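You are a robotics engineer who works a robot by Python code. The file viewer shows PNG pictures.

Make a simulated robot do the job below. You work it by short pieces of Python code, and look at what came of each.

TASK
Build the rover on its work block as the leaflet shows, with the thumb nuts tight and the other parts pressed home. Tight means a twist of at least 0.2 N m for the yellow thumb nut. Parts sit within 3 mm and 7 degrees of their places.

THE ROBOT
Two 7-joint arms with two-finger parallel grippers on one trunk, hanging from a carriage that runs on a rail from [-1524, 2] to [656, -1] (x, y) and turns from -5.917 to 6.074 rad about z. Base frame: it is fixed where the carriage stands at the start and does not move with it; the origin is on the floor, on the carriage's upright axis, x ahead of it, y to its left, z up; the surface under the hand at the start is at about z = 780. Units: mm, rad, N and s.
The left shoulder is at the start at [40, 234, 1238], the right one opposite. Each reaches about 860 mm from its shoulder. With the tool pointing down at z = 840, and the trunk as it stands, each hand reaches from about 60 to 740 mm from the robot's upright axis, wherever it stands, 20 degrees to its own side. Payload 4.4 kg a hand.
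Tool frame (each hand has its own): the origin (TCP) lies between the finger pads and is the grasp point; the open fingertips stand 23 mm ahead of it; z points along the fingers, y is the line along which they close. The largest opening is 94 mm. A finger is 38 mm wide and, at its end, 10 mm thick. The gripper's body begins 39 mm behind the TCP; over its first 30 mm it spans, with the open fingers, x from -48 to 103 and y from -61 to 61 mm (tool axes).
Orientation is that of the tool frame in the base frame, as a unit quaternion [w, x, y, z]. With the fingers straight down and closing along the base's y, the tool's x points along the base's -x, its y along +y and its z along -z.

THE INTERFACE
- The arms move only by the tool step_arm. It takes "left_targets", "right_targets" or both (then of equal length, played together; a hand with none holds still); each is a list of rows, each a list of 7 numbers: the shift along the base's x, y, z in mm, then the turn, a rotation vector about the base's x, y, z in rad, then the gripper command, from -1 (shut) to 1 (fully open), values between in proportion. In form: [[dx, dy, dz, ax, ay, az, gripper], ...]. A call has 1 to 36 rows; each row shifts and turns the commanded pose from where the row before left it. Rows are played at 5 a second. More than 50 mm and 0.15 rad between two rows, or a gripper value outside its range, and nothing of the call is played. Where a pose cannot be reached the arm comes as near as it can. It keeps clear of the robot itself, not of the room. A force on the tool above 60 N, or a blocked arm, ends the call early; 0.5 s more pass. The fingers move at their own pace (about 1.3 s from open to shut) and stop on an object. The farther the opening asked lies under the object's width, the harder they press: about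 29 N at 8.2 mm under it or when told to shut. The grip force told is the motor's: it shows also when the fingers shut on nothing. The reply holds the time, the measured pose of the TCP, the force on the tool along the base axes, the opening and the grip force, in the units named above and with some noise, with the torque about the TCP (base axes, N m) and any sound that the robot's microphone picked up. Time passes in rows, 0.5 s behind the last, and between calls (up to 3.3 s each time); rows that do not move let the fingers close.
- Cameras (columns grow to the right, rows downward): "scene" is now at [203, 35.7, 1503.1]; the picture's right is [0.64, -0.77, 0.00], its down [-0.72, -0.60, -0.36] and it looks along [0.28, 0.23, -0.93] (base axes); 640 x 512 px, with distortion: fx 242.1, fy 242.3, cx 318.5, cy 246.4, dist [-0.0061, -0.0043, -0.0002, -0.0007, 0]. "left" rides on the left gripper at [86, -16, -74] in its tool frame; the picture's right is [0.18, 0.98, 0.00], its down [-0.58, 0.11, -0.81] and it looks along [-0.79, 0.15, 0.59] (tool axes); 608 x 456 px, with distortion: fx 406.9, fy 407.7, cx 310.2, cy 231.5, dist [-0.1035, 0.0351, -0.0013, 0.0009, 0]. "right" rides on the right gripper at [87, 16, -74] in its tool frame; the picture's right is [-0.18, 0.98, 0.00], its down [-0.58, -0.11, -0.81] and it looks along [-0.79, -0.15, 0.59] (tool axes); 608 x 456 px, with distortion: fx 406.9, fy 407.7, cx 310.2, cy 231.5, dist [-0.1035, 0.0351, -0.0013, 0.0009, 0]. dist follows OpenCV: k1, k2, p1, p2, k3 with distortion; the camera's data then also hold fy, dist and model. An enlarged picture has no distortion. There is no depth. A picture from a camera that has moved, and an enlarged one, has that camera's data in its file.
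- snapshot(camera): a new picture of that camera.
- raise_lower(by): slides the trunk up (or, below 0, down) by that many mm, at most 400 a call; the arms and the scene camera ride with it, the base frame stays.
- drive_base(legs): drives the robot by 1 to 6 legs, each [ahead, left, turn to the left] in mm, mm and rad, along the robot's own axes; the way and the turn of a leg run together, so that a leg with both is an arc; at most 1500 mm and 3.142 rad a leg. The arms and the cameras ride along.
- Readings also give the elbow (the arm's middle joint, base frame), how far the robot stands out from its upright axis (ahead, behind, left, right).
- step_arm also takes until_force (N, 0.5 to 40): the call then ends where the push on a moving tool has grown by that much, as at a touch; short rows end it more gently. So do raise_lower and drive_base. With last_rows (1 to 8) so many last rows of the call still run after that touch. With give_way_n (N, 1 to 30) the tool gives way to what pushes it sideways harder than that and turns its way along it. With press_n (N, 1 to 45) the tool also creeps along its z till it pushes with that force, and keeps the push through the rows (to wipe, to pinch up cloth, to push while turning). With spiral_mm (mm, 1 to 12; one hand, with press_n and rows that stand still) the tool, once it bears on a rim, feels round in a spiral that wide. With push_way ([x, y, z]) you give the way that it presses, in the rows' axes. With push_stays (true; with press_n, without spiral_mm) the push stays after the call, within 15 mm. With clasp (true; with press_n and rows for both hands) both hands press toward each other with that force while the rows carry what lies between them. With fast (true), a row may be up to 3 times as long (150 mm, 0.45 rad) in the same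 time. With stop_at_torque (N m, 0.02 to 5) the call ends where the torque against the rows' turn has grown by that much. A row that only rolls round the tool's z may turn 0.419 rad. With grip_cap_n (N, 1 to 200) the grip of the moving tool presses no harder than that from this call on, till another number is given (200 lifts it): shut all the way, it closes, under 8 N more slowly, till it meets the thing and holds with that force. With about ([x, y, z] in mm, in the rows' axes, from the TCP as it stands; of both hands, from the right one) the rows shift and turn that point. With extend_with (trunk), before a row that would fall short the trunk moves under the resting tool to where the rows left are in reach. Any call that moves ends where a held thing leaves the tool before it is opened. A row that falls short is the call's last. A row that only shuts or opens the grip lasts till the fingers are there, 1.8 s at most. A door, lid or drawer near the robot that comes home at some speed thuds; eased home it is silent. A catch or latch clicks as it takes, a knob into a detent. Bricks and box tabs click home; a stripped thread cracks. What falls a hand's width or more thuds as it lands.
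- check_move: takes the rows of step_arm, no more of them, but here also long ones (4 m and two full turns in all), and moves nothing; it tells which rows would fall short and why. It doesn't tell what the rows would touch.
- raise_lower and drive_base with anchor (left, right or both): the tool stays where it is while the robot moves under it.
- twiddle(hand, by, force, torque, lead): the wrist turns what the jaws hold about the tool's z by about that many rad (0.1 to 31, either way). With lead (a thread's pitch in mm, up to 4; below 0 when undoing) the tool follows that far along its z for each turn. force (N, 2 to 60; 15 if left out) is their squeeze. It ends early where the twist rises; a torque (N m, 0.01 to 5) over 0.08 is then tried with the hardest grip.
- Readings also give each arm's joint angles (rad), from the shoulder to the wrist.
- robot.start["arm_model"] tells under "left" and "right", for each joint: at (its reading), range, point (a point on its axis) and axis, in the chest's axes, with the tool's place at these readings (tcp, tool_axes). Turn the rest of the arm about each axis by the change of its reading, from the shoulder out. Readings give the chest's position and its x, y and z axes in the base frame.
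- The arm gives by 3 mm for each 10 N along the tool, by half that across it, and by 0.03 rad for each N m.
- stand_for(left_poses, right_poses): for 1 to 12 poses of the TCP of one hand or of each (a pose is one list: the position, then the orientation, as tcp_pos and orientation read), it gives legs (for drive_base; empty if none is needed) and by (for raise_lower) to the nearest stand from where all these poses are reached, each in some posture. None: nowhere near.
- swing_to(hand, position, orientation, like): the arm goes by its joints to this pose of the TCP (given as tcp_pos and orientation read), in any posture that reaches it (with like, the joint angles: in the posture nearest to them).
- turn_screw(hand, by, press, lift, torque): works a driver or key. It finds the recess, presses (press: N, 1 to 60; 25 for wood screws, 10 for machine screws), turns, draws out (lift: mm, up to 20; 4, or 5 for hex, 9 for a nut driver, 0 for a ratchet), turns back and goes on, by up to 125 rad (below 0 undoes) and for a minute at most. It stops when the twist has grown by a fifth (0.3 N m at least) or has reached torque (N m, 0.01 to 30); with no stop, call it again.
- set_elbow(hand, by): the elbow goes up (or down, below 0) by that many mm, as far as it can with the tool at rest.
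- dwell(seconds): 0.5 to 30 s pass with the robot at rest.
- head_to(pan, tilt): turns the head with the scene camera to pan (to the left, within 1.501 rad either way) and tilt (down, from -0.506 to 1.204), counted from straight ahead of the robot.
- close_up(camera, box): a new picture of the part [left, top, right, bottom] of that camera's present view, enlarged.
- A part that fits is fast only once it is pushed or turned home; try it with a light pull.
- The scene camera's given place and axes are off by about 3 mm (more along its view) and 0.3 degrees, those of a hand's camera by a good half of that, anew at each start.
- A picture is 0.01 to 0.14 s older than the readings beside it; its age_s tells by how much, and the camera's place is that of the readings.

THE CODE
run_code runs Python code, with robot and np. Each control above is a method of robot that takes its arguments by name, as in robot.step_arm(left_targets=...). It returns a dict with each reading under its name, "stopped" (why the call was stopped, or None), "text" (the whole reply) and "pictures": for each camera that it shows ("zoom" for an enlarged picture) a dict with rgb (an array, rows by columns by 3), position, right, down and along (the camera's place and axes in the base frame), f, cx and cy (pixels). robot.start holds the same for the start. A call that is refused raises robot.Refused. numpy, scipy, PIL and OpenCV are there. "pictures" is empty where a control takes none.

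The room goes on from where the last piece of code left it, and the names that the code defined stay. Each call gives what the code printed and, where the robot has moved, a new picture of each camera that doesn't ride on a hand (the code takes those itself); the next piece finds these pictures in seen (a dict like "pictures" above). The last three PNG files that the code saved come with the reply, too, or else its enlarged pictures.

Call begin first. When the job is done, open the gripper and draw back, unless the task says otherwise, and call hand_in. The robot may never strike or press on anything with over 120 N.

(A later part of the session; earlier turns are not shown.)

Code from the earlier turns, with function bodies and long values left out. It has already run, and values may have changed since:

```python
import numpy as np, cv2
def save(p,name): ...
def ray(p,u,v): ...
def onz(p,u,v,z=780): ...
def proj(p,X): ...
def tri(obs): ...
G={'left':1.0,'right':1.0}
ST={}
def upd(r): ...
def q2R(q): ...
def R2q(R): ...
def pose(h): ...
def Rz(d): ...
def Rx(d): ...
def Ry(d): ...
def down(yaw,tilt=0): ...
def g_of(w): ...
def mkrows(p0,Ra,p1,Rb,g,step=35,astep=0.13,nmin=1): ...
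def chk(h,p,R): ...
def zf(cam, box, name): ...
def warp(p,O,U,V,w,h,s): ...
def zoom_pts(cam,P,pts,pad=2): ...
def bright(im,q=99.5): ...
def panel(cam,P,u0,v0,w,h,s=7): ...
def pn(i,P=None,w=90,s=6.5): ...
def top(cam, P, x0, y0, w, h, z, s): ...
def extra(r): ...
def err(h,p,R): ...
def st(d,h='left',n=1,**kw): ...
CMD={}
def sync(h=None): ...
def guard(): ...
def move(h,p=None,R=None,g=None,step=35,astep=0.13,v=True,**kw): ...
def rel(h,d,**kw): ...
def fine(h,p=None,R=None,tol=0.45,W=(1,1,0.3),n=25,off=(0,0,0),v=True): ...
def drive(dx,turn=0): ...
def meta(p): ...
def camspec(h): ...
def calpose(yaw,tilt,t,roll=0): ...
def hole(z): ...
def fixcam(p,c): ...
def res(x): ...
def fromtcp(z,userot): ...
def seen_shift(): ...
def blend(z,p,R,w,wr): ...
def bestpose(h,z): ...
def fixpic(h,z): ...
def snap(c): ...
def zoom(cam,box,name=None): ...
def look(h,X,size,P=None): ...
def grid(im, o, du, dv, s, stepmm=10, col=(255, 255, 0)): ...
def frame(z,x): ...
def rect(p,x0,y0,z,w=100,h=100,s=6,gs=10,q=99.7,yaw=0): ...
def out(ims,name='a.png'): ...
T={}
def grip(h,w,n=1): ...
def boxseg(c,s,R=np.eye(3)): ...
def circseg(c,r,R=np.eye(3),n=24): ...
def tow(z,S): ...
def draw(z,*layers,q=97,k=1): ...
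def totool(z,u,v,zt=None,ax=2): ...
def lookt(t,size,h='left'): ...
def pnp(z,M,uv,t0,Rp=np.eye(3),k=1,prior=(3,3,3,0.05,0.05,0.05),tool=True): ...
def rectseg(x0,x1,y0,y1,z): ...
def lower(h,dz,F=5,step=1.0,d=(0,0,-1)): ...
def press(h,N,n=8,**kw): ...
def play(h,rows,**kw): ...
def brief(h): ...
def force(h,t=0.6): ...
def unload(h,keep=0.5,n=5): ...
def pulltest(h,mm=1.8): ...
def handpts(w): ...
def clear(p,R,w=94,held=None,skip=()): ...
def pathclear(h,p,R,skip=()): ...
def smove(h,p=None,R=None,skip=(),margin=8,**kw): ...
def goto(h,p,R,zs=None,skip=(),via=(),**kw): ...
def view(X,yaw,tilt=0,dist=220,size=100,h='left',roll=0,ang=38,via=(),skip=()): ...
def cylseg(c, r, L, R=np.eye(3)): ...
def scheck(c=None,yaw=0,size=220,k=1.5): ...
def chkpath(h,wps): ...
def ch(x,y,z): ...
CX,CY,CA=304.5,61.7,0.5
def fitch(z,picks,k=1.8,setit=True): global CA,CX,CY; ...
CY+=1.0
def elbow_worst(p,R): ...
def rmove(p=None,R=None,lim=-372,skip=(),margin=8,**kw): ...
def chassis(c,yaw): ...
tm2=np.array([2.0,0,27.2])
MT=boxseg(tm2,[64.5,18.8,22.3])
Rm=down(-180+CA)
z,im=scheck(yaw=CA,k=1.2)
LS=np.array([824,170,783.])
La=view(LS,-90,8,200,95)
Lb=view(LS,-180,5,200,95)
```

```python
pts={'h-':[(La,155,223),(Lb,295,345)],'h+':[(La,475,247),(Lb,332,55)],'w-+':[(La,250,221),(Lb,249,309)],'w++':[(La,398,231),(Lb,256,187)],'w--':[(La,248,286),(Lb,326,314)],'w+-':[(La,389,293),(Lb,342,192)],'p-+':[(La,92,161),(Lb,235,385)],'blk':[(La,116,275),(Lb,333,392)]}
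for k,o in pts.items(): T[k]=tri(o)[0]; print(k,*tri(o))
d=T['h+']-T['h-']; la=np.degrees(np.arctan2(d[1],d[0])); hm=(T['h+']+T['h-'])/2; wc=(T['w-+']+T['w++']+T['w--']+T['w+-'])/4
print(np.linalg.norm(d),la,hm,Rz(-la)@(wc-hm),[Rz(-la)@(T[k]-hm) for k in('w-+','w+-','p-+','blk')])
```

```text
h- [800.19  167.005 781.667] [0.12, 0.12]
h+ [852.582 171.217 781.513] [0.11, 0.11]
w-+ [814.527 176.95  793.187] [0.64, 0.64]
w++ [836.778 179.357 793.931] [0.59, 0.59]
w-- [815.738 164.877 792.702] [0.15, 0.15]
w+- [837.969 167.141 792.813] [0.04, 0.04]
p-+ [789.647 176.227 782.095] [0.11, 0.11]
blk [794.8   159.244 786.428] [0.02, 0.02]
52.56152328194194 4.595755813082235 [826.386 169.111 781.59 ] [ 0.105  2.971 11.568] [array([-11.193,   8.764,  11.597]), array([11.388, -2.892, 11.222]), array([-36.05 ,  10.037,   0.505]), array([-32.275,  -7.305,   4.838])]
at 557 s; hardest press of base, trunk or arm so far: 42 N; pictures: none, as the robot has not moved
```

```python
Rl=down(la); pl=np.array([wc[0],wc[1],810.3])
goto('left',pl+[0,0,60],Rl,via=[down(-90)],g=g_of(36))
move('left',pl,step=6,until_force=3)
def lsmodel(t,Rp=np.eye(3)):
    S=rectseg(-36,36,-10,10,0)+circseg([26,0,0],2.4)+circseg([-26,0,0],2.4)+rectseg(-11,11,-3,9,-11.4)
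    return [(np.array(t)+Rp@a,np.array(t)+Rp@b) for a,b in S]
tl=np.array([0,-3,28.7])
z0=lookt([0,0,27],100)
grip('left',0); rel('left',[0,0,10],step=3,v=False); rel('left',[0,0,50])
z=lookt([0,0,27],100); out([draw(z0,tow(z0,lsmodel(tl))),draw(z,tow(z,lsmodel(tl)))])
```

```text
left p [826.7 173.2 871.1] cmd [826.3 172.3 870.4] yaw 4.4 F [0.0, -0.8, 0.4] M [-0.01, 0.0, 0.0] w 35.6 gf 0.1 
left p [826.4 171.2 810.9] cmd [826.3 171.9 810.4] yaw 4.4 F [-0.7, 0.2, -0.8] M [-0.02, -0.01, 0.01] w 35.6 gf 0.0 
left p [826.3 170.7 810.9] cmd [826.3 171.8 810.5] yaw 4.4 F [-0.5, 0.5, 0.3] M [0.01, 0.02, 0.01] w 10.9 gf 29.2 
left p [826.7 173.1 870.7] cmd [826.3 171.9 870.5] yaw 4.4 F [1.0, -0.3, -0.1] M [-0.03, 0.02, -0.02] w 10.9 gf 28.6
at 572 s; hardest press of base, trunk or arm so far: 42 N; pictures: scene, a.png
```

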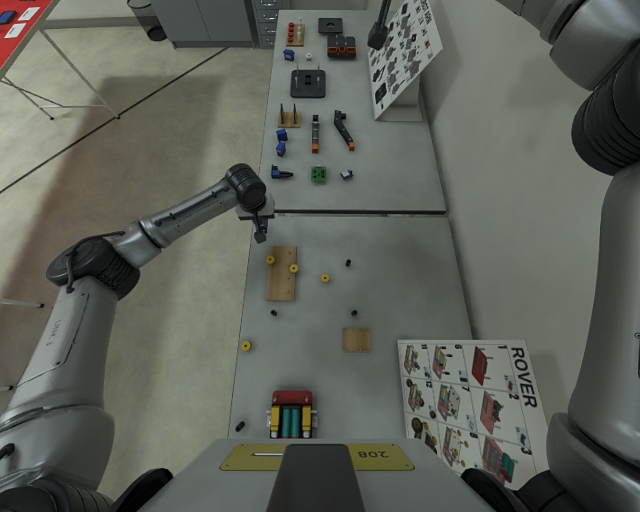

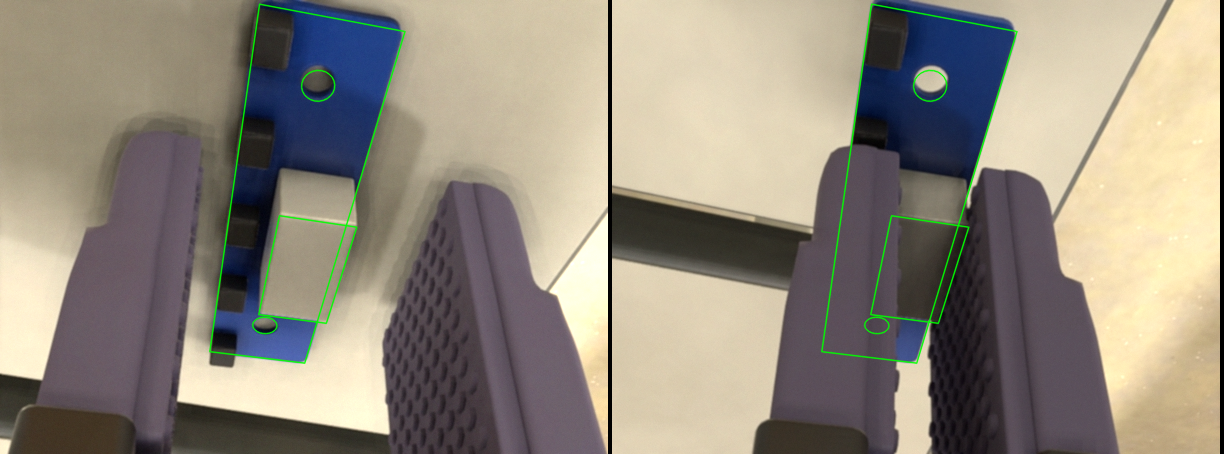

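```python
tl=np.array([0.55,-3,28.9]); HELD=np.array([(x,y,31) for x in(-36,0,36) for y in(-13,7)])
move('left',[780,150,945],down(-90),v=False)
drive(-420)
Rl=down(-90+CA)
goto('left',ch(-92,0,890)-Rl@tl,Rl)
move('left',ch(-92,0,828)-Rl@tl,Rl,step=6,until_force=3)
z=zoom('left',[130,0,490,270])
out([draw(z,chassis((CX,CY),CA),tow(z,lsmodel(tl)),q=90,k=1.8)]); print(CX,CY,CA)
```

```text
robot [-146.6, 0.4, 1243.5] [-143.1, -2.4, 0.008] [820.0, 94.0, 499.0, 365.0] None
left p [219.1  63.8 918.9] cmd [218.7  64.  918.9] yaw -90.0 F [-0.1, -0.5, 0.7] M [-0.01, -0.02, 0.02] w 10.9 gf 29.2 
left p [219.3  64.3 856.3] cmd [218.6  64.2 856.7] yaw -90.0 F [-0.2, 1.2, 0.0] M [0.01, -0.01, 0.0] w 10.9 gf 29.0 
307.1286459519049 64.97833410896125 0.159859892533444
at 583 s; hardest press of base, trunk or arm so far: 42 N; pictures: scene, a.png
```

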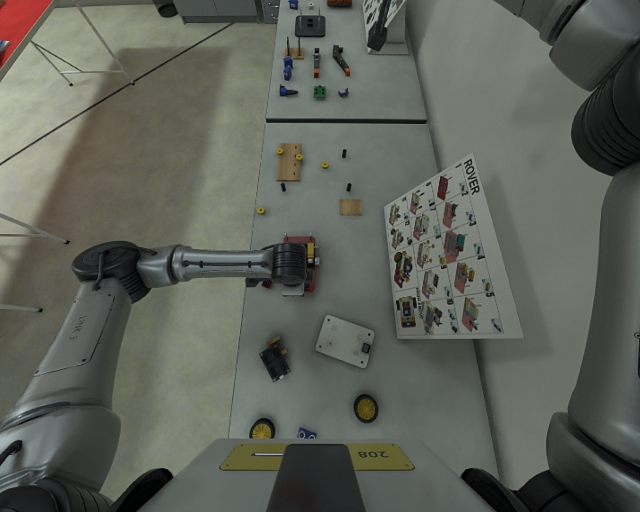

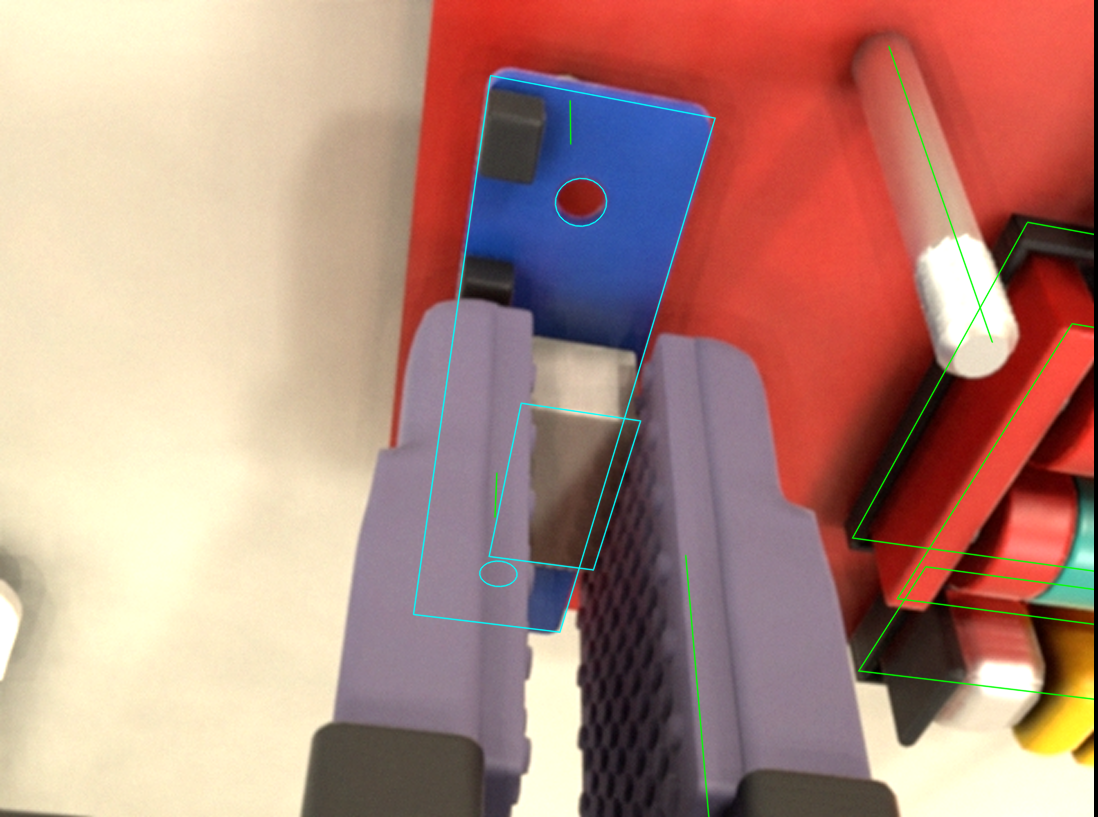

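```python
rel('left',[0,-14,4],v=False)
z=zoom('left',[130,0,490,270])
out([draw(z,chassis((CX,CY),CA),tow(z,lsmodel(tl)),q=90,k=1.8)])
```

```text
at 584 s; hardest press of base, trunk or arm so far: 42 N; pictures: scene, a.png
```

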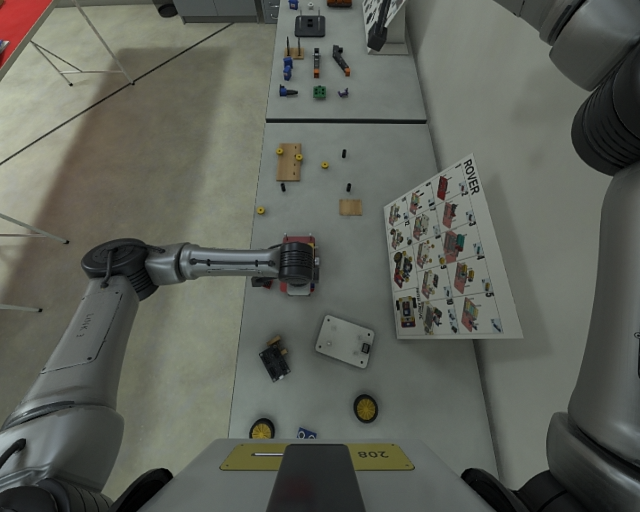

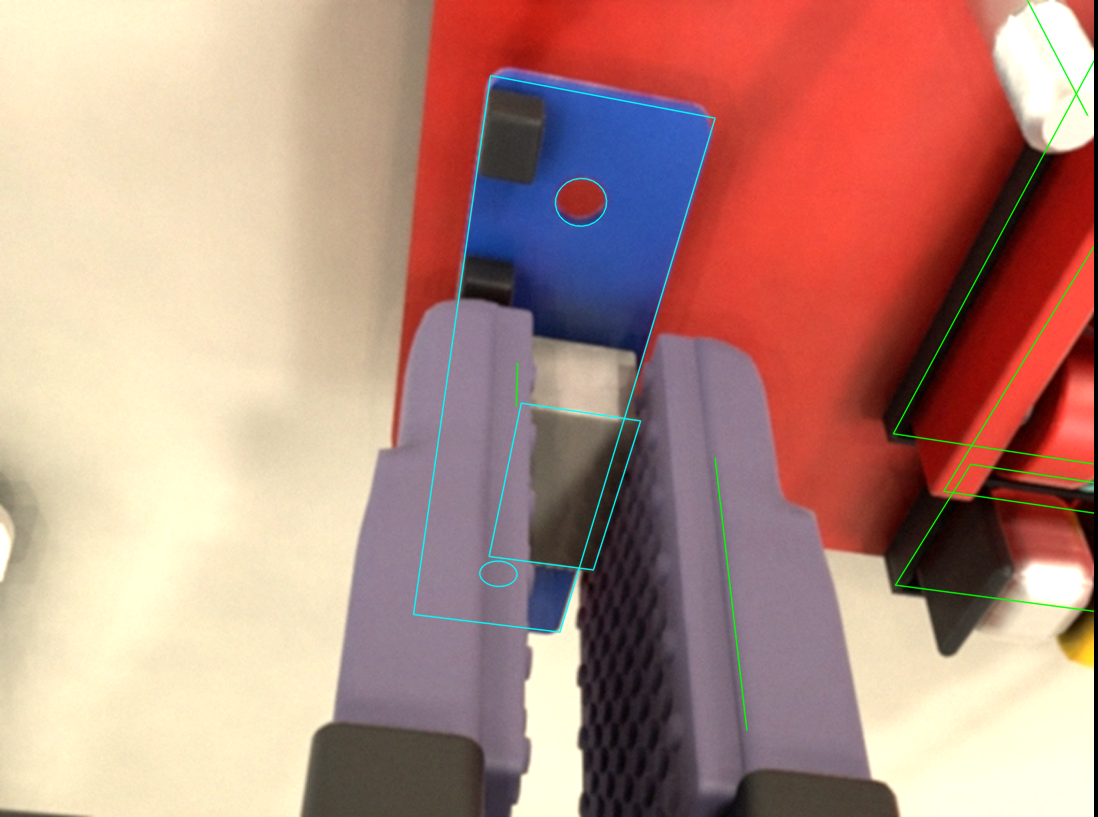

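```python
move('left',ch(-92-22,6,828)-Rl@tl,Rl,v=False)
z=zoom('left',[200,0,520,240])
out([draw(z,chassis((CX,CY),CA),tow(z,lsmodel(tl)),q=90,k=1.8)])
```

```text
at 585 s; hardest press of base, trunk or arm so far: 42 N; pictures: scene, a.png
```

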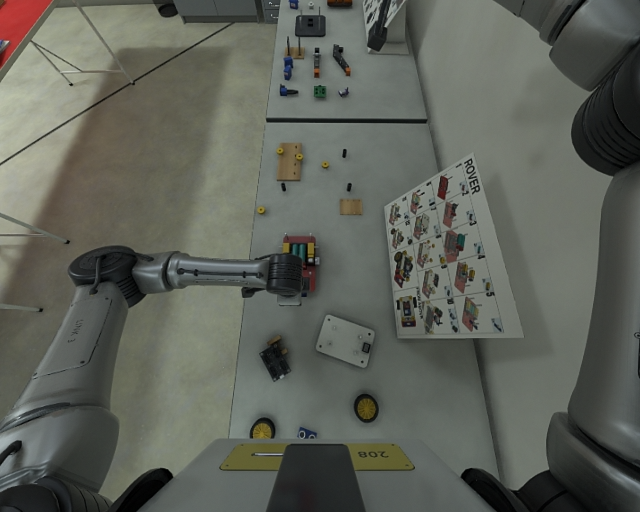

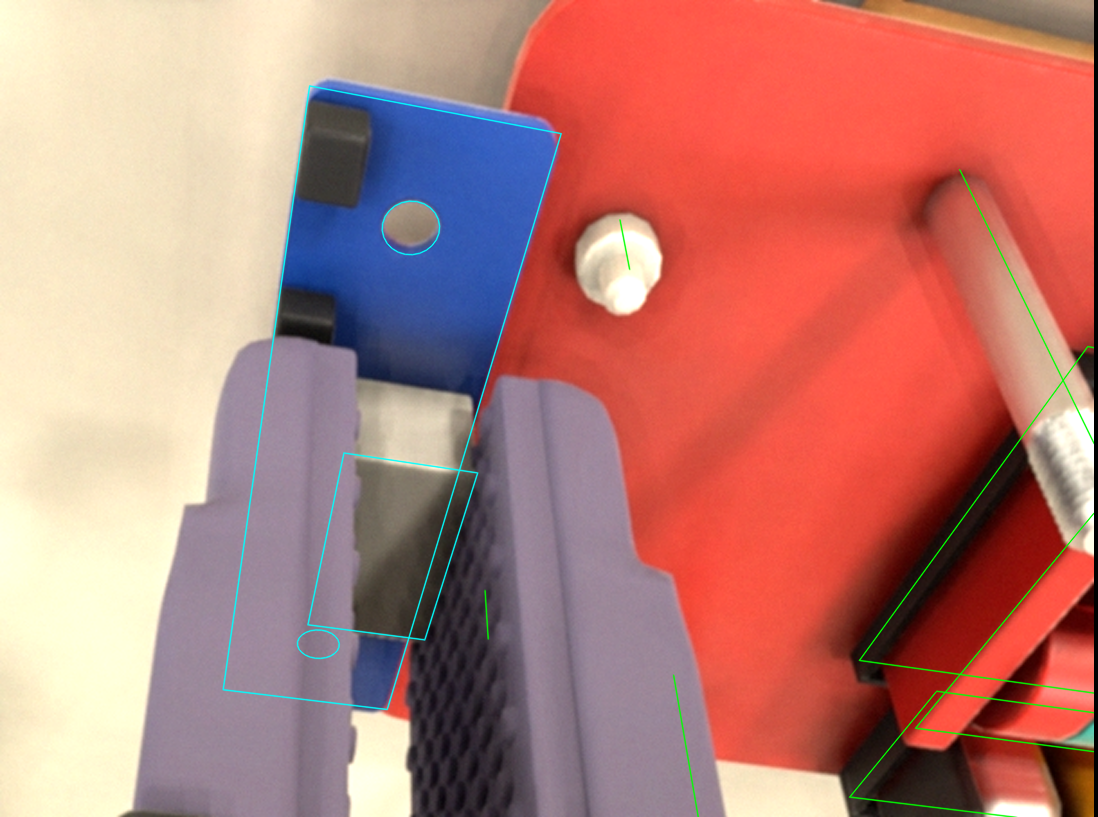

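```python
print(z['tcp'],CMD['left']['p'],pose('left')[0])
fitch(z,[((-92,26,817.6),(624,298)),((-62,37,809),(953,205)),((-41.6,-24.5,813.8),(851,680)),((-38.5,-21.75,827),(905,746))])
Rl=down(-90+CA)
move('left',ch(-92,0,826)-Rl@tl,Rl,v=False)
move('left',ch(-92,0,821)-Rl@tl,Rl,step=1,until_force=2)
z=zoom('left',[200,0,460,195])
out([draw(z,chassis((CX,CY),CA),tow(z,lsmodel(tl)),q=90,k=1.5)]); print(z['tcp'])
```

```text
[195.74   70.199 856.755] [195.935  70.158 856.922] [195.3  70.3 857. ]
dx,dy,dyaw,dz [ 0.45 -3.53 -0.47  0.56] rms 0.87
left p [219.1  62.6 848.8] cmd [218.7  61.6 849.7] yaw -90.0 F [-0.4, 1.1, 0.3] M [0.02, 0.01, 0.02] w 10.9 gf 28.8 
[218.815  61.803 849.533]
at 586 s; hardest press of base, trunk or arm so far: 42 N; pictures: scene, a.png
```

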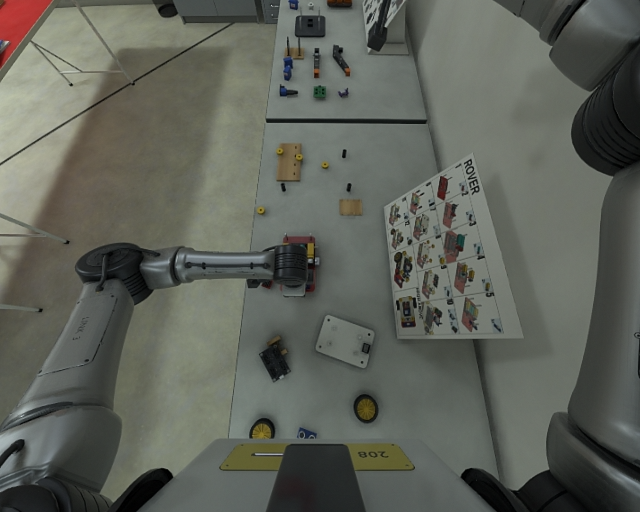

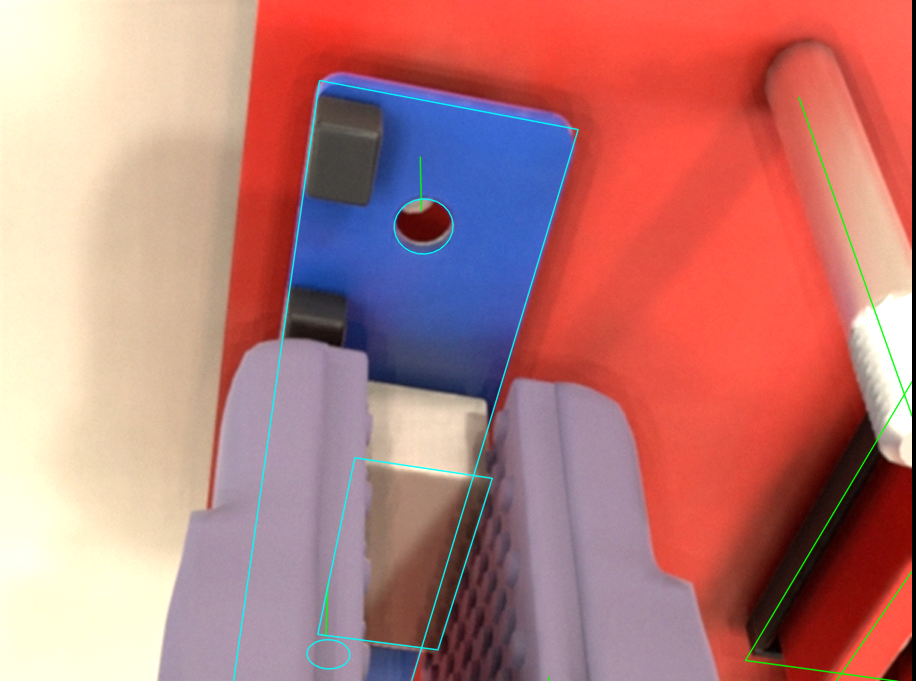

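```python
rel('left',[-0.5,1.2,0],v=False)
lower('left',8,2.5,step=0.5)
z=zoom('left',[200,0,460,195])
out([draw(z,[],tow(z,lsmodel(tl)),q=90,k=1.2)]); print(z['tcp'])
```

```text
>> stopped in row 7 (left hand): the force on the tool changed by as much as was asked; the commanded pose now lies on the row's line, as far along as the tool got
left p [218.1  62.3 847.7] cmd [218.2  62.9 847.7] yaw -90.0 F [-0.9, 0.9, -0.2] M [0.02, 0.0, -0.01] w 10.9 gf 28.7 
[218.113  62.505 847.756]
at 589 s; hardest press of base, trunk or arm so far: 42 N; pictures: scene, a.png
```

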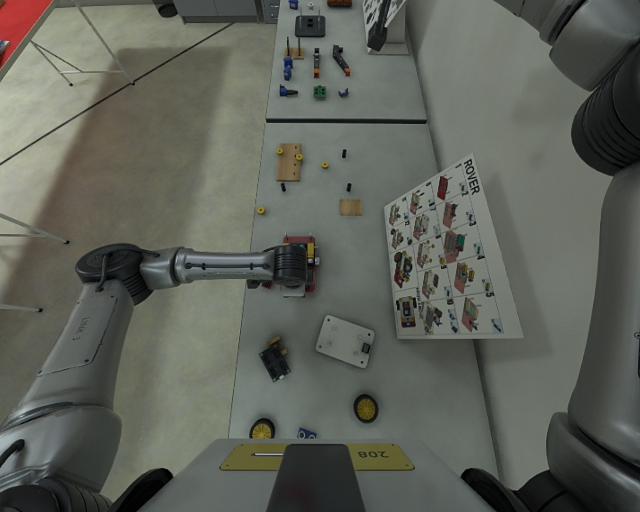

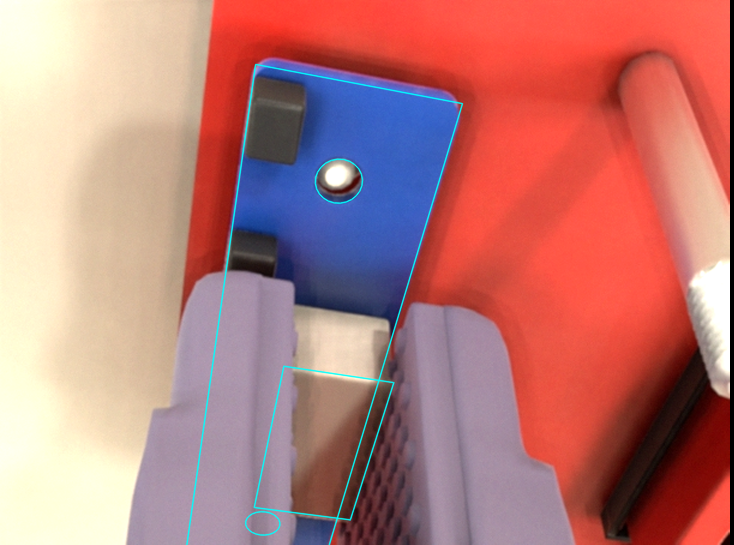

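```python
def edgefit(z,p0,p1,k=1,half=5,n=25,chan=None):
    im=cv2.GaussianBlur(z['rgb'].astype(np.float32),(0,0),0.8); p0=(np.array(p0,float)+.5)/k-.5;p1=(np.array(p1,float)+.5)/k-.5
    d=(p1-p0)/np.linalg.norm(p1-p0); nn=np.array([-d[1],d[0]]); ts=np.arange(-half,half+.01,0.25); P=[]
    for s in np.linspace(0,1,n):
        c=p0+s*(p1-p0); q=(c+ts[:,None]*nn).astype(np.float32)
        v=cv2.remap(im,q[None,:,0],q[None,:,1],cv2.INTER_CUBIC)[0]
        if chan is not None: v=(v@np.array(chan,float))[:,None]
        g=np.linalg.norm(v[4:]-v[:-4],axis=1); P.append(c+ts[2+np.argmax(g)]*nn)
    return np.array(P)
def edgeline(z,p0,p1,zz,k=1,**kw):
    P=edgefit(z,p0,p1,k,**kw); X=np.array([onz(z,u,v,zz)[:2] for u,v in P])
    for it in range(3):
        m=X.mean(0); d=np.linalg.svd(X-m)[2][0]; e=(X-m)@np.array([-d[1],d[0]]); X=X[np.abs(e)<max(2*e.std(),0.05)]
    a=np.degrees(np.arctan2(d[1],d[0]))%180; print('mid',m.round(2),'angle %.2f'%a,'rms %.2f'%e.std(),len(X)); return m,a
edgeline(z,(214,5),(186,290),809,1.2); edgeline(z,(459,115),(410,295),818.6,1.2); edgeline(z,(252,80),(229,262),818.6,1.2)
press('left',4,n=5); force('left',1); brief('left')
```

```text
mid [200.64  84.45] angle 89.89 rms 0.02 24
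mid [225.34  86.87] angle 89.63 rms 0.02 21
mid [204.88  87.88] angle 89.69 rms 0.02 25
  >> heard: snap
left p [217.8  63.1 842.8] cmd [218.2  62.9 842.8] yaw -90.0 F [-2.0, 1.0, 5.9] M [0.06, -0.03, 0.02] w 10.9 gf 29.0 
left p [217.7  63.1 842.8] cmd [218.2  62.9 842.8] yaw -90.0 F [-2.6, -0.1, 2.9] M [0.1, -0.06, 0.04] w 10.9 gf 29.1
at 591 s; hardest press of base, trunk or arm so far: 42 N; pictures: scene
```

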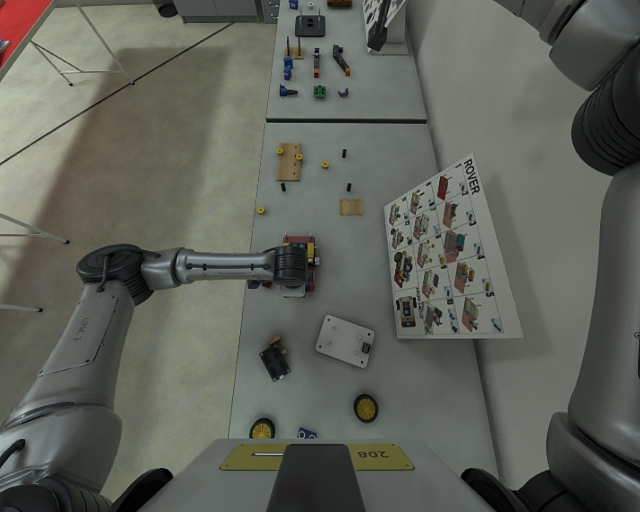

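```python
play('left',[[0,0,0.5,0,0,0,G['left']]]*2); print(force('left'))
play('left',[[0,0,0.5,0,0,0,G['left']]]*2); print(force('left'),pose('left')[0])
play('left',[[0,0,-0.6,0,0,0,G['left']]]); sync('left')
grip('left',17); HELD=None; rel('left',[0,0,60],step=10)
grip('left',94)
Va=view(ch(-92,0,812),-45,-20,200,100,ang=45)
out([draw(Va,q=90)[::-1,::-1]])
```

```text
[-2.5  0.3  3.2]
[ 1.2 -0.3 -1.7] [218.1  63.3 843.3]
left p [219.   63.5 843.4] cmd [218.5  63.4 843.2] yaw -90.0 F [1.4, 0.1, 0.1] M [0.01, 0.02, 0.0] w 16.9 gf 0.1 
left p [219.1  63.1 904.6] cmd [218.7  63.3 903.7] yaw -90.0 F [-0.4, 0.1, 0.0] M [0.02, -0.01, 0.0] w 16.9 gf 0.2 
left p [219.1  63.2 904.7] cmd [218.7  63.3 903.7] yaw -90.3 F [-0.2, 0.3, 0.0] M [-0.01, 0.02, -0.01] w 93.9 gf 0.0 
Traceback (most recent call last):
  File "code90", line 7, in <module>
    Va=view(ch(-92,0,812),-45,-20,200,100,ang=45)
  File "code46", line 54, in view
    goto(h,p,R,via=via,skip=skip,v=False)
    ~~~~^^^^^^^^^^^^^^^^^^^^^^^^^^^^^^^^^
  File "code46", line 50, in goto
    return smove(h,p,R,skip=skip,**kw)
  File "code46", line 38, in smove
    if m[0]<margin: raise RuntimeError('clearance %s'%(m,))
                    ^^^^^^^^^^^^^^^^^^^^^^^^^^^^^^^^^^^^^^^
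RuntimeError: clearance (np.float64(5.2287283563601505), 'rover')
at 601 s; hardest press of base, trunk or arm so far: 42 N; pictures: scene
```

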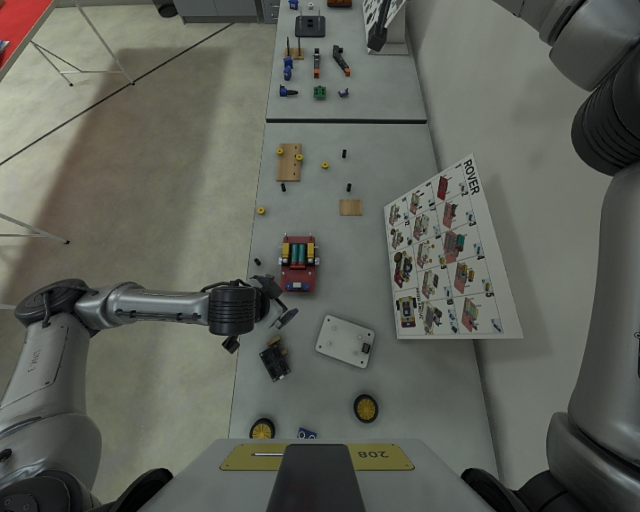

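```python
Va=view(ch(-92,0,812),-45,-20,250,100,ang=45)
S1=np.array([287,190,812.])
Sa=view(S1,-60,5,200,50); Sb=view(S1,-150,5,200,50)
out([draw(Va,q=90)[::-1,::-1]],'a.png'); out([draw(Sa),draw(Sb)],'b.png')
```

```text
>> left hand out of reach, approached as far as the arm can: row 1 (row 1: joint 4 at its end (1 is at the shoulder); short by 13.0 mm and 0.0 rad)
  off by [ 29.147 -21.692   1.2  ]
  >> left hand out of reach, approached as far as the arm can: row 1 (row 1: joint 4 at its end (1 is at the shoulder); short by 13.0 mm and 0.0 rad)
  off by [  1.464  -0.8   -42.4  ]
at 608 s; hardest press of base, trunk or arm so far: 42 N; pictures: scene, a.png, b.png
```

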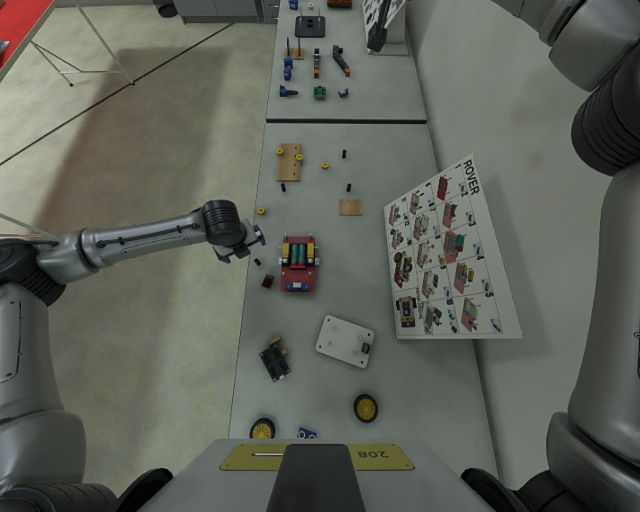

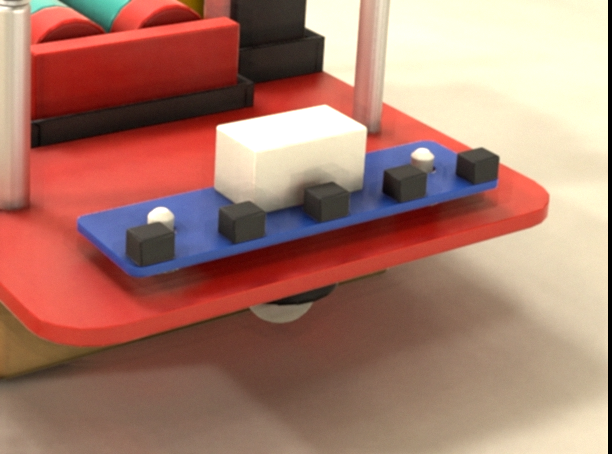

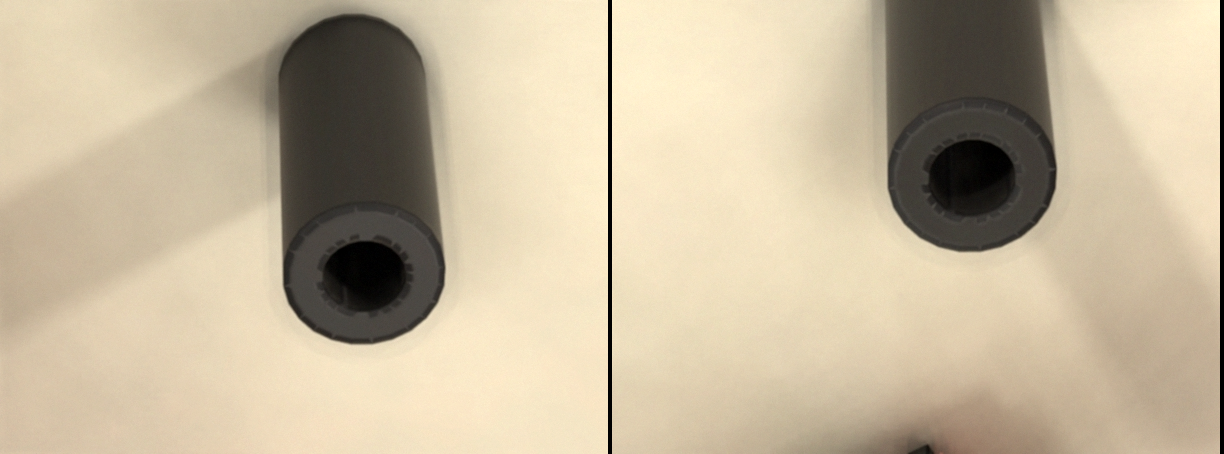

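```python
def smove(h,p=None,R=None,skip=(),margin=8,**kw):
    c=CMD[h]; p=c['p'] if p is None else np.array(p,float); R=c['R'] if R is None else R
    m=pathclear(h,p,R,skip)
    if m[0]<margin: raise RuntimeError('clearance %s'%(m,))
    t=robot.check_move(**{h+'_targets':mkrows(c['p'],c['R'],p,R,G[h],4000,12)})['text']
    if not t.startswith('every row'): raise RuntimeError(t)
    r=move(h,p,R,**kw)
    if r['stopped']: raise RuntimeError(r['stopped'])
    return r
brief('left')
X,e=tri([(Sa,364,274),(Sb,360,175)]); print(X,e, np.linalg.norm(onz(Sa,283,274,X[2])-onz(Sa,445,272,X[2])),np.linalg.norm(onz(Sa,323,276,X[2])-onz(Sa,405,276,X[2])))
SP1=X
drive(-60)
Vs=view(ch(-3,0,850),-90,10,250,150); Vt=view(ch(-3,0,850),-180,10,290,150)
out([draw(Vs,chassis((CX,CY),CA),q=90,k=1.5)],'a.png'); out([draw(Vt,chassis((CX,CY),CA),q=90,k=1.5)],'b.png')
```

```text
left p [307.  209.  899.5] cmd [307.1 209.1 899. ] yaw -149.8 F [0.3, -0.2, 0.9] M [0.0, 0.04, -0.01] w 93.9 gf 0.0 
[293.889 189.894 811.861] [0.09, 0.09] 13.94725291407524 7.070507381673581
robot [-204.9, 0.3, 1243.8] [-205.5, 1.6, 0.009] [820.0, 94.0, 551.0, 365.0] None
at 614 s; hardest press of base, trunk or arm so far: 42 N; pictures: scene, a.png, b.png
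```

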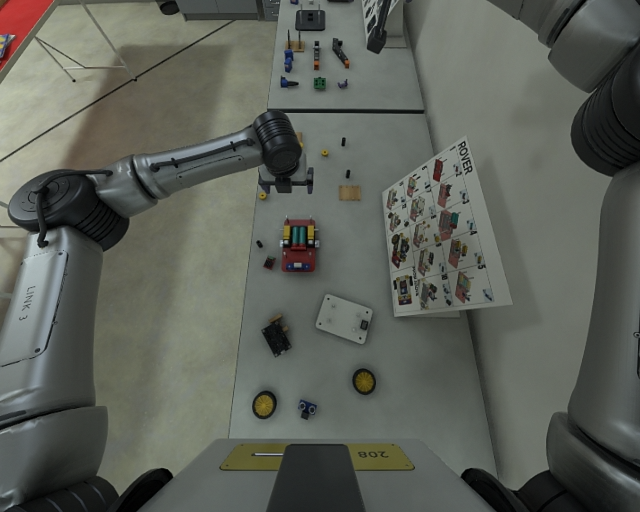

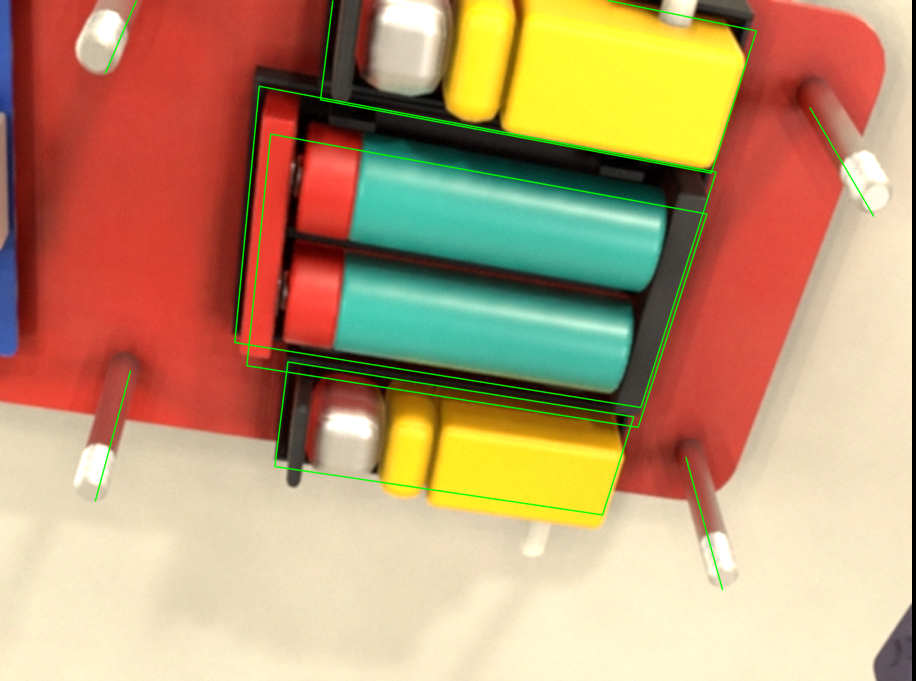

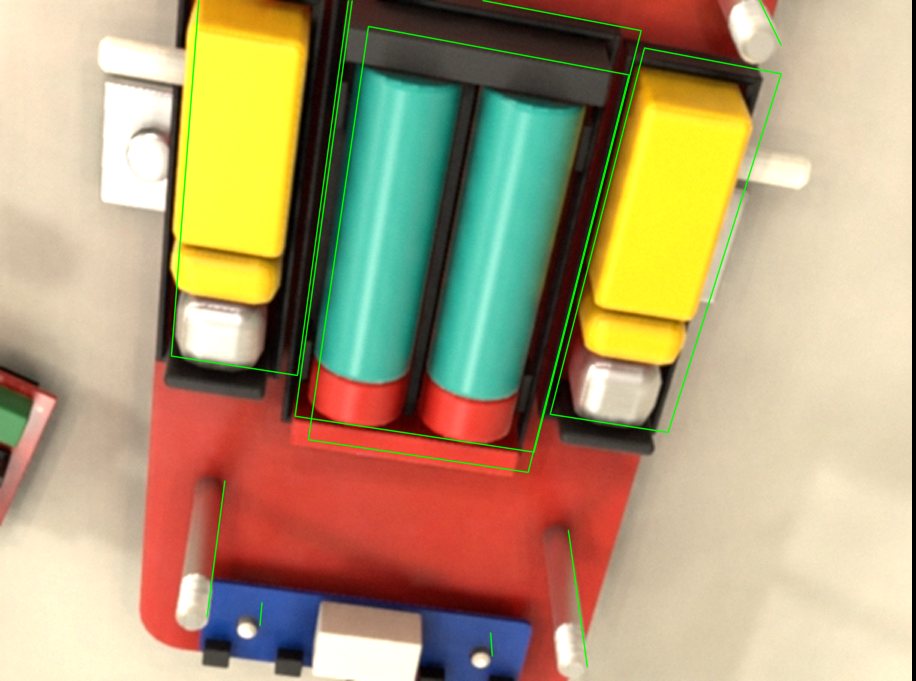

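```python
fitch(Vs,[((-62,37,856),(101,55)),((56,37,856),(873,197)),((-62,-37,856),(91,486)),((56,-37,856),(722,574))],k=1.5,setit=False)
fitch(Vt,[((-62,37,856),(191,617)),((-62,-37,856),(572,665)),((56,-37,856),(756,45)),((-92,26,817.6),(247,630)),((-92,-26,817.6),(481,660))],k=1.5)
CY-=0.3; print(CX,CY,CA)
def spmodel(t): return circseg(np.array(t)+[0,0,32],7)+circseg(t,7)+circseg(t,3.5)
def pick_spacer(S,yaw,via=()):
    R=down(yaw); p=np.array([S[0],S[1],826.5])
    move('left',[*CMD['left']['p'][:2],max(935,CMD['left']['p'][2])],g=g_of(40),v=False)
    goto('left',p+[0,0,30],R,via=via,v=False)
    move('left',p,step=6,until_force=3)
    z0=lookt([0,0,30],60); t=np.array([0,0,14.5])
    return z0,draw(z0,tow(z0,spmodel(t)))
z0,im=pick_spacer(SP1,-90); out([im])
```

```text
dx,dy,dyaw,dz [-0.75  2.37  0.15 -0.89] rms 0.68
dx,dy,dyaw,dz [-0.87  3.21  0.4   0.04] rms 1.10
306.7135453557386 64.36583349425598 0.08887868131204013
left p [294.4 189.9 826. ] cmd [294.  189.9 826.4] yaw -90.0 F [-0.3, 0.2, 0.4] M [0.02, -0.01, -0.02] w 39.7 gf 0.2
at 621 s; hardest press of base, trunk or arm so far: 42 N; pictures: scene, a.png
```

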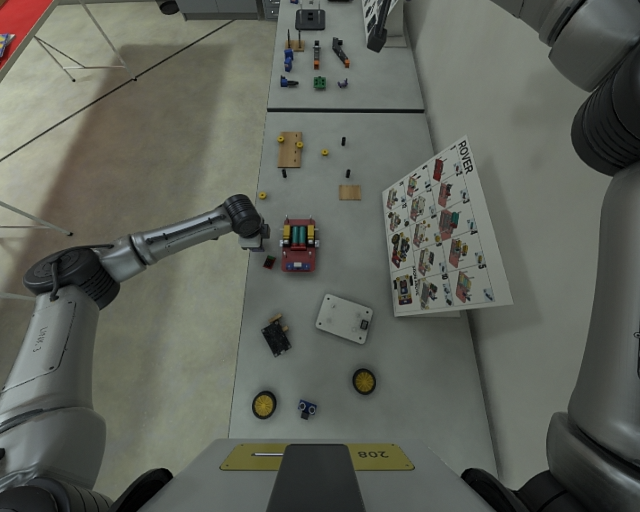

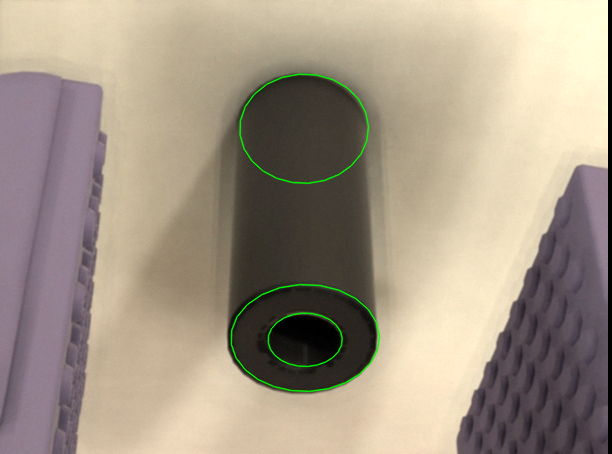

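```python
ts=np.array([0,0,14.5]); 
def hover_spacer(sx,sy,yaw,via=()):
    global HELD
    HELD=np.array([(x,y,47) for x in(-7,7) for y in(-7,7)])
    R=down(yaw); tb=ts+[0,0,32]
    goto('left',ch(sx,sy,895)-R@tb,R,zs=940,via=via,v=False)
    move('left',ch(sx,sy,870)-R@tb,R,step=6,until_force=3)
    z=lookt([5,0,50],60)
    return z,draw(z,circseg(ch(sx,sy,856),2)+[(ch(sx,sy,809),ch(sx,sy,856))],tow(z,spmodel(ts)),q=90,k=1.5)
grip('left',0); rel('left',[0,0,10],step=3,v=False)
z,im=hover_spacer(-62,-37,-90); out([im])
```

```text
left p [294.4 189.8 825.9] cmd [294.  189.9 826.4] yaw -90.0 F [0.0, -0.5, 0.2] M [-0.02, 0.0, 0.01] w 13.0 gf 29.5 
left p [245.3  27.4 916.3] cmd [244.8  27.3 916.5] yaw -90.0 F [0.1, 0.1, 0.2] M [0.01, 0.02, 0.01] w 13.0 gf 28.9
at 628 s; hardest press of base, trunk or arm so far: 42 N; pictures: scene, a.png
```

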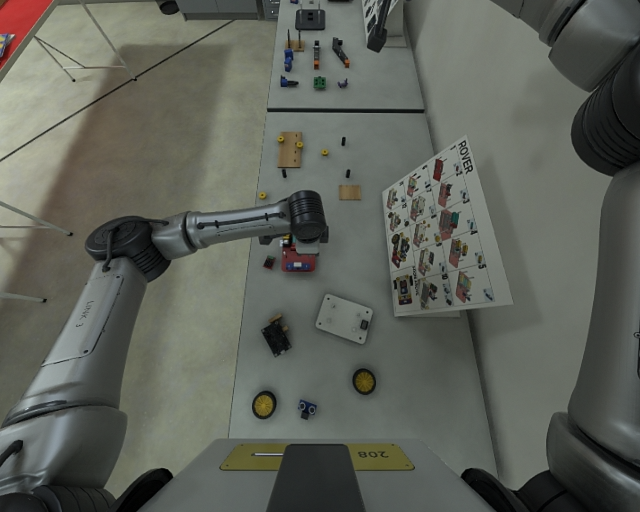

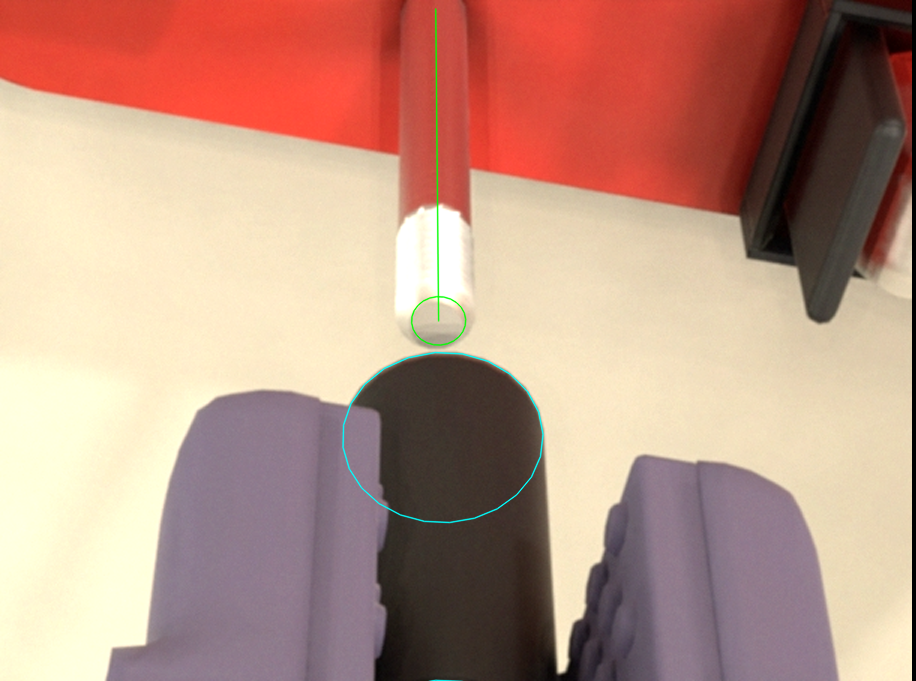

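```python
def put_spacer(z,u,v,k=1.5,tb=None):
    global HELD
    X=onz(z,(u+.5)/k-.5,(v+.5)/k-.5,856); tb=ts+[0,0,32] if tb is None else tb
    d=X-(z['tcp']+z['Rt']@tb); print('offset',d); rel('left',[d[0],d[1],-9],step=5,v=False)
    r=lower('left',14,3,step=0.7)
    if r['stopped']: return False
    r=lower('left',42,4,step=1.5)
    zb=pose('left')[0][2]-46.5; print('bottom at',zb)
    if zb>812: return False
    rel('left',[0,0,0.5],v=False); grip('left',19); HELD=None; rel('left',[0,0,45],step=10,v=False); return True
print(put_spacer(z,435,324))
```

```text
offset [ -0.403  -0.265 -14.225]
left p [244.6  27.5 894.2] cmd [244.5  27.1 893.5] yaw -89.8 F [0.1, -0.3, 0.7] M [-0.02, 0.0, 0.01] w 13.0 gf 28.9 
  >> stopped in row 4 (left hand): the force on the tool changed by as much as was asked; the commanded pose now lies on the row's line, as far along as the tool got
left p [244.5  27.7 890.2] cmd [244.5  27.1 890.2] yaw -90.0 F [-0.4, 0.2, 0.5] M [0.02, 0.01, -0.02] w 13.0 gf 28.5 
bottom at 843.7
False
at 635 s; hardest press of base, trunk or arm so far: 42 N; pictures: scene
```

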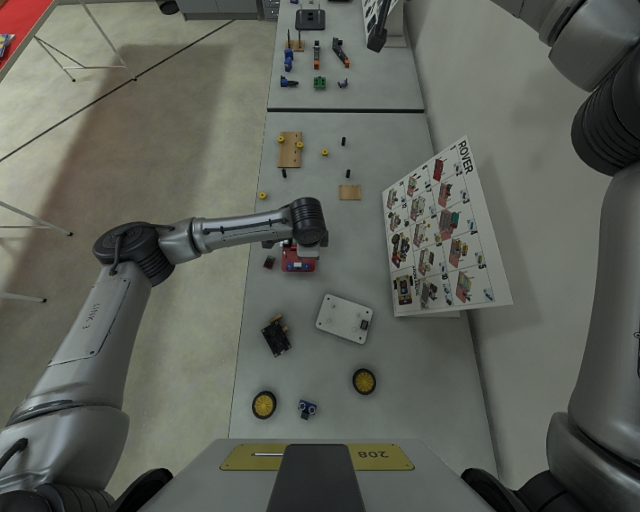

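```python
for i in range(3):
    play('left',[[0,0,-0.5,0,0,0,G['left']]]*2); force('left'); brief('left')
    if ST['left_wrist_force'][2]>5: break
```

```text
left p [245.8  26.8 889.7] cmd [244.8  27.  889.3] yaw -90.0 F [-0.5, -0.9, 1.4] M [-0.01, 0.01, -0.01] w 13.0 gf 28.7 
left p [246.3  26.1 888.3] cmd [245.1  26.9 888.3] yaw -90.0 F [-0.2, 1.2, 0.3] M [0.0, 0.02, -0.02] w 13.0 gf 29.5 
left p [245.6  27.5 887.2] cmd [245.2  27.  887.3] yaw -90.0 F [-0.2, -0.5, -0.4] M [0.0, -0.01, 0.0] w 13.0 gf 29.6
at 638 s; hardest press of base, trunk or arm so far: 42 N; pictures: scene
```

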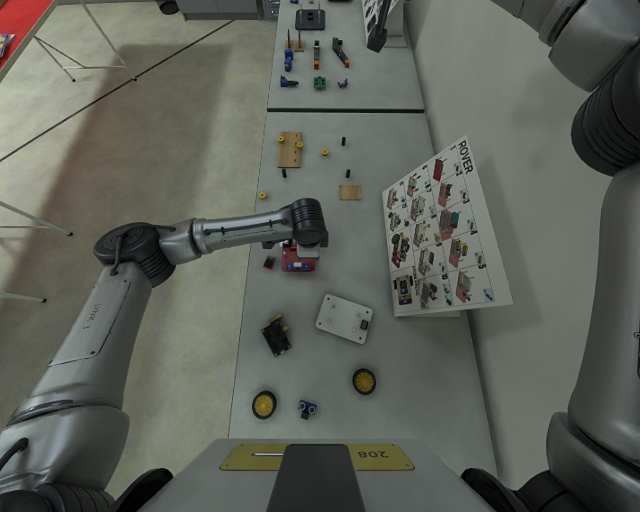

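```python
def finish_spacer():
    global HELD
    for i in range(4):
        dz=CMD['left']['p'][2]-46.5-804
        r=lower('left',dz,6,step=1.5); zb=pose('left')[0][2]-46.5
        if zb<811.5: break
    print('bottom at',zb)
    if zb>811.5: return False
    rel('left',[0,0,0.3],v=False); grip('left',19); HELD=None; rel('left',[0,0,50],step=10,v=False); return True
assert finish_spacer()
move('left',[280,60,945],g=1.0,v=False)
drive(370)
Ps=snap('scene'); zs_=look('scene',[640,10,812],330,Ps); out([rect(zs_,640,10,812,300,220,3.2,20)])
```

```text
>> stopped in row 24 (left hand): the force on the tool changed by as much as was asked; the commanded pose now lies on the row's line, as far along as the tool got
left p [246.9  26.5 855.4] cmd [245.2  27.  855.4] yaw -90.0 F [-0.4, 0.4, -0.2] M [-0.01, 0.02, -0.02] w 13.0 gf 28.9 
bottom at 808.9
left p [246.9  26.6 855.3] cmd [245.2  27.  855.7] yaw -89.8 F [0.4, 0.5, -0.5] M [0.01, 0.0, 0.01] w 18.8 gf 0.0 
robot [166.7, -0.2, 1242.2] [167.7, 2.0, 0.01] [820.0, 94.0, 426.0, 365.0] None
at 650 s; hardest press of base, trunk or arm so far: 42 N; pictures: scene, a.png
```

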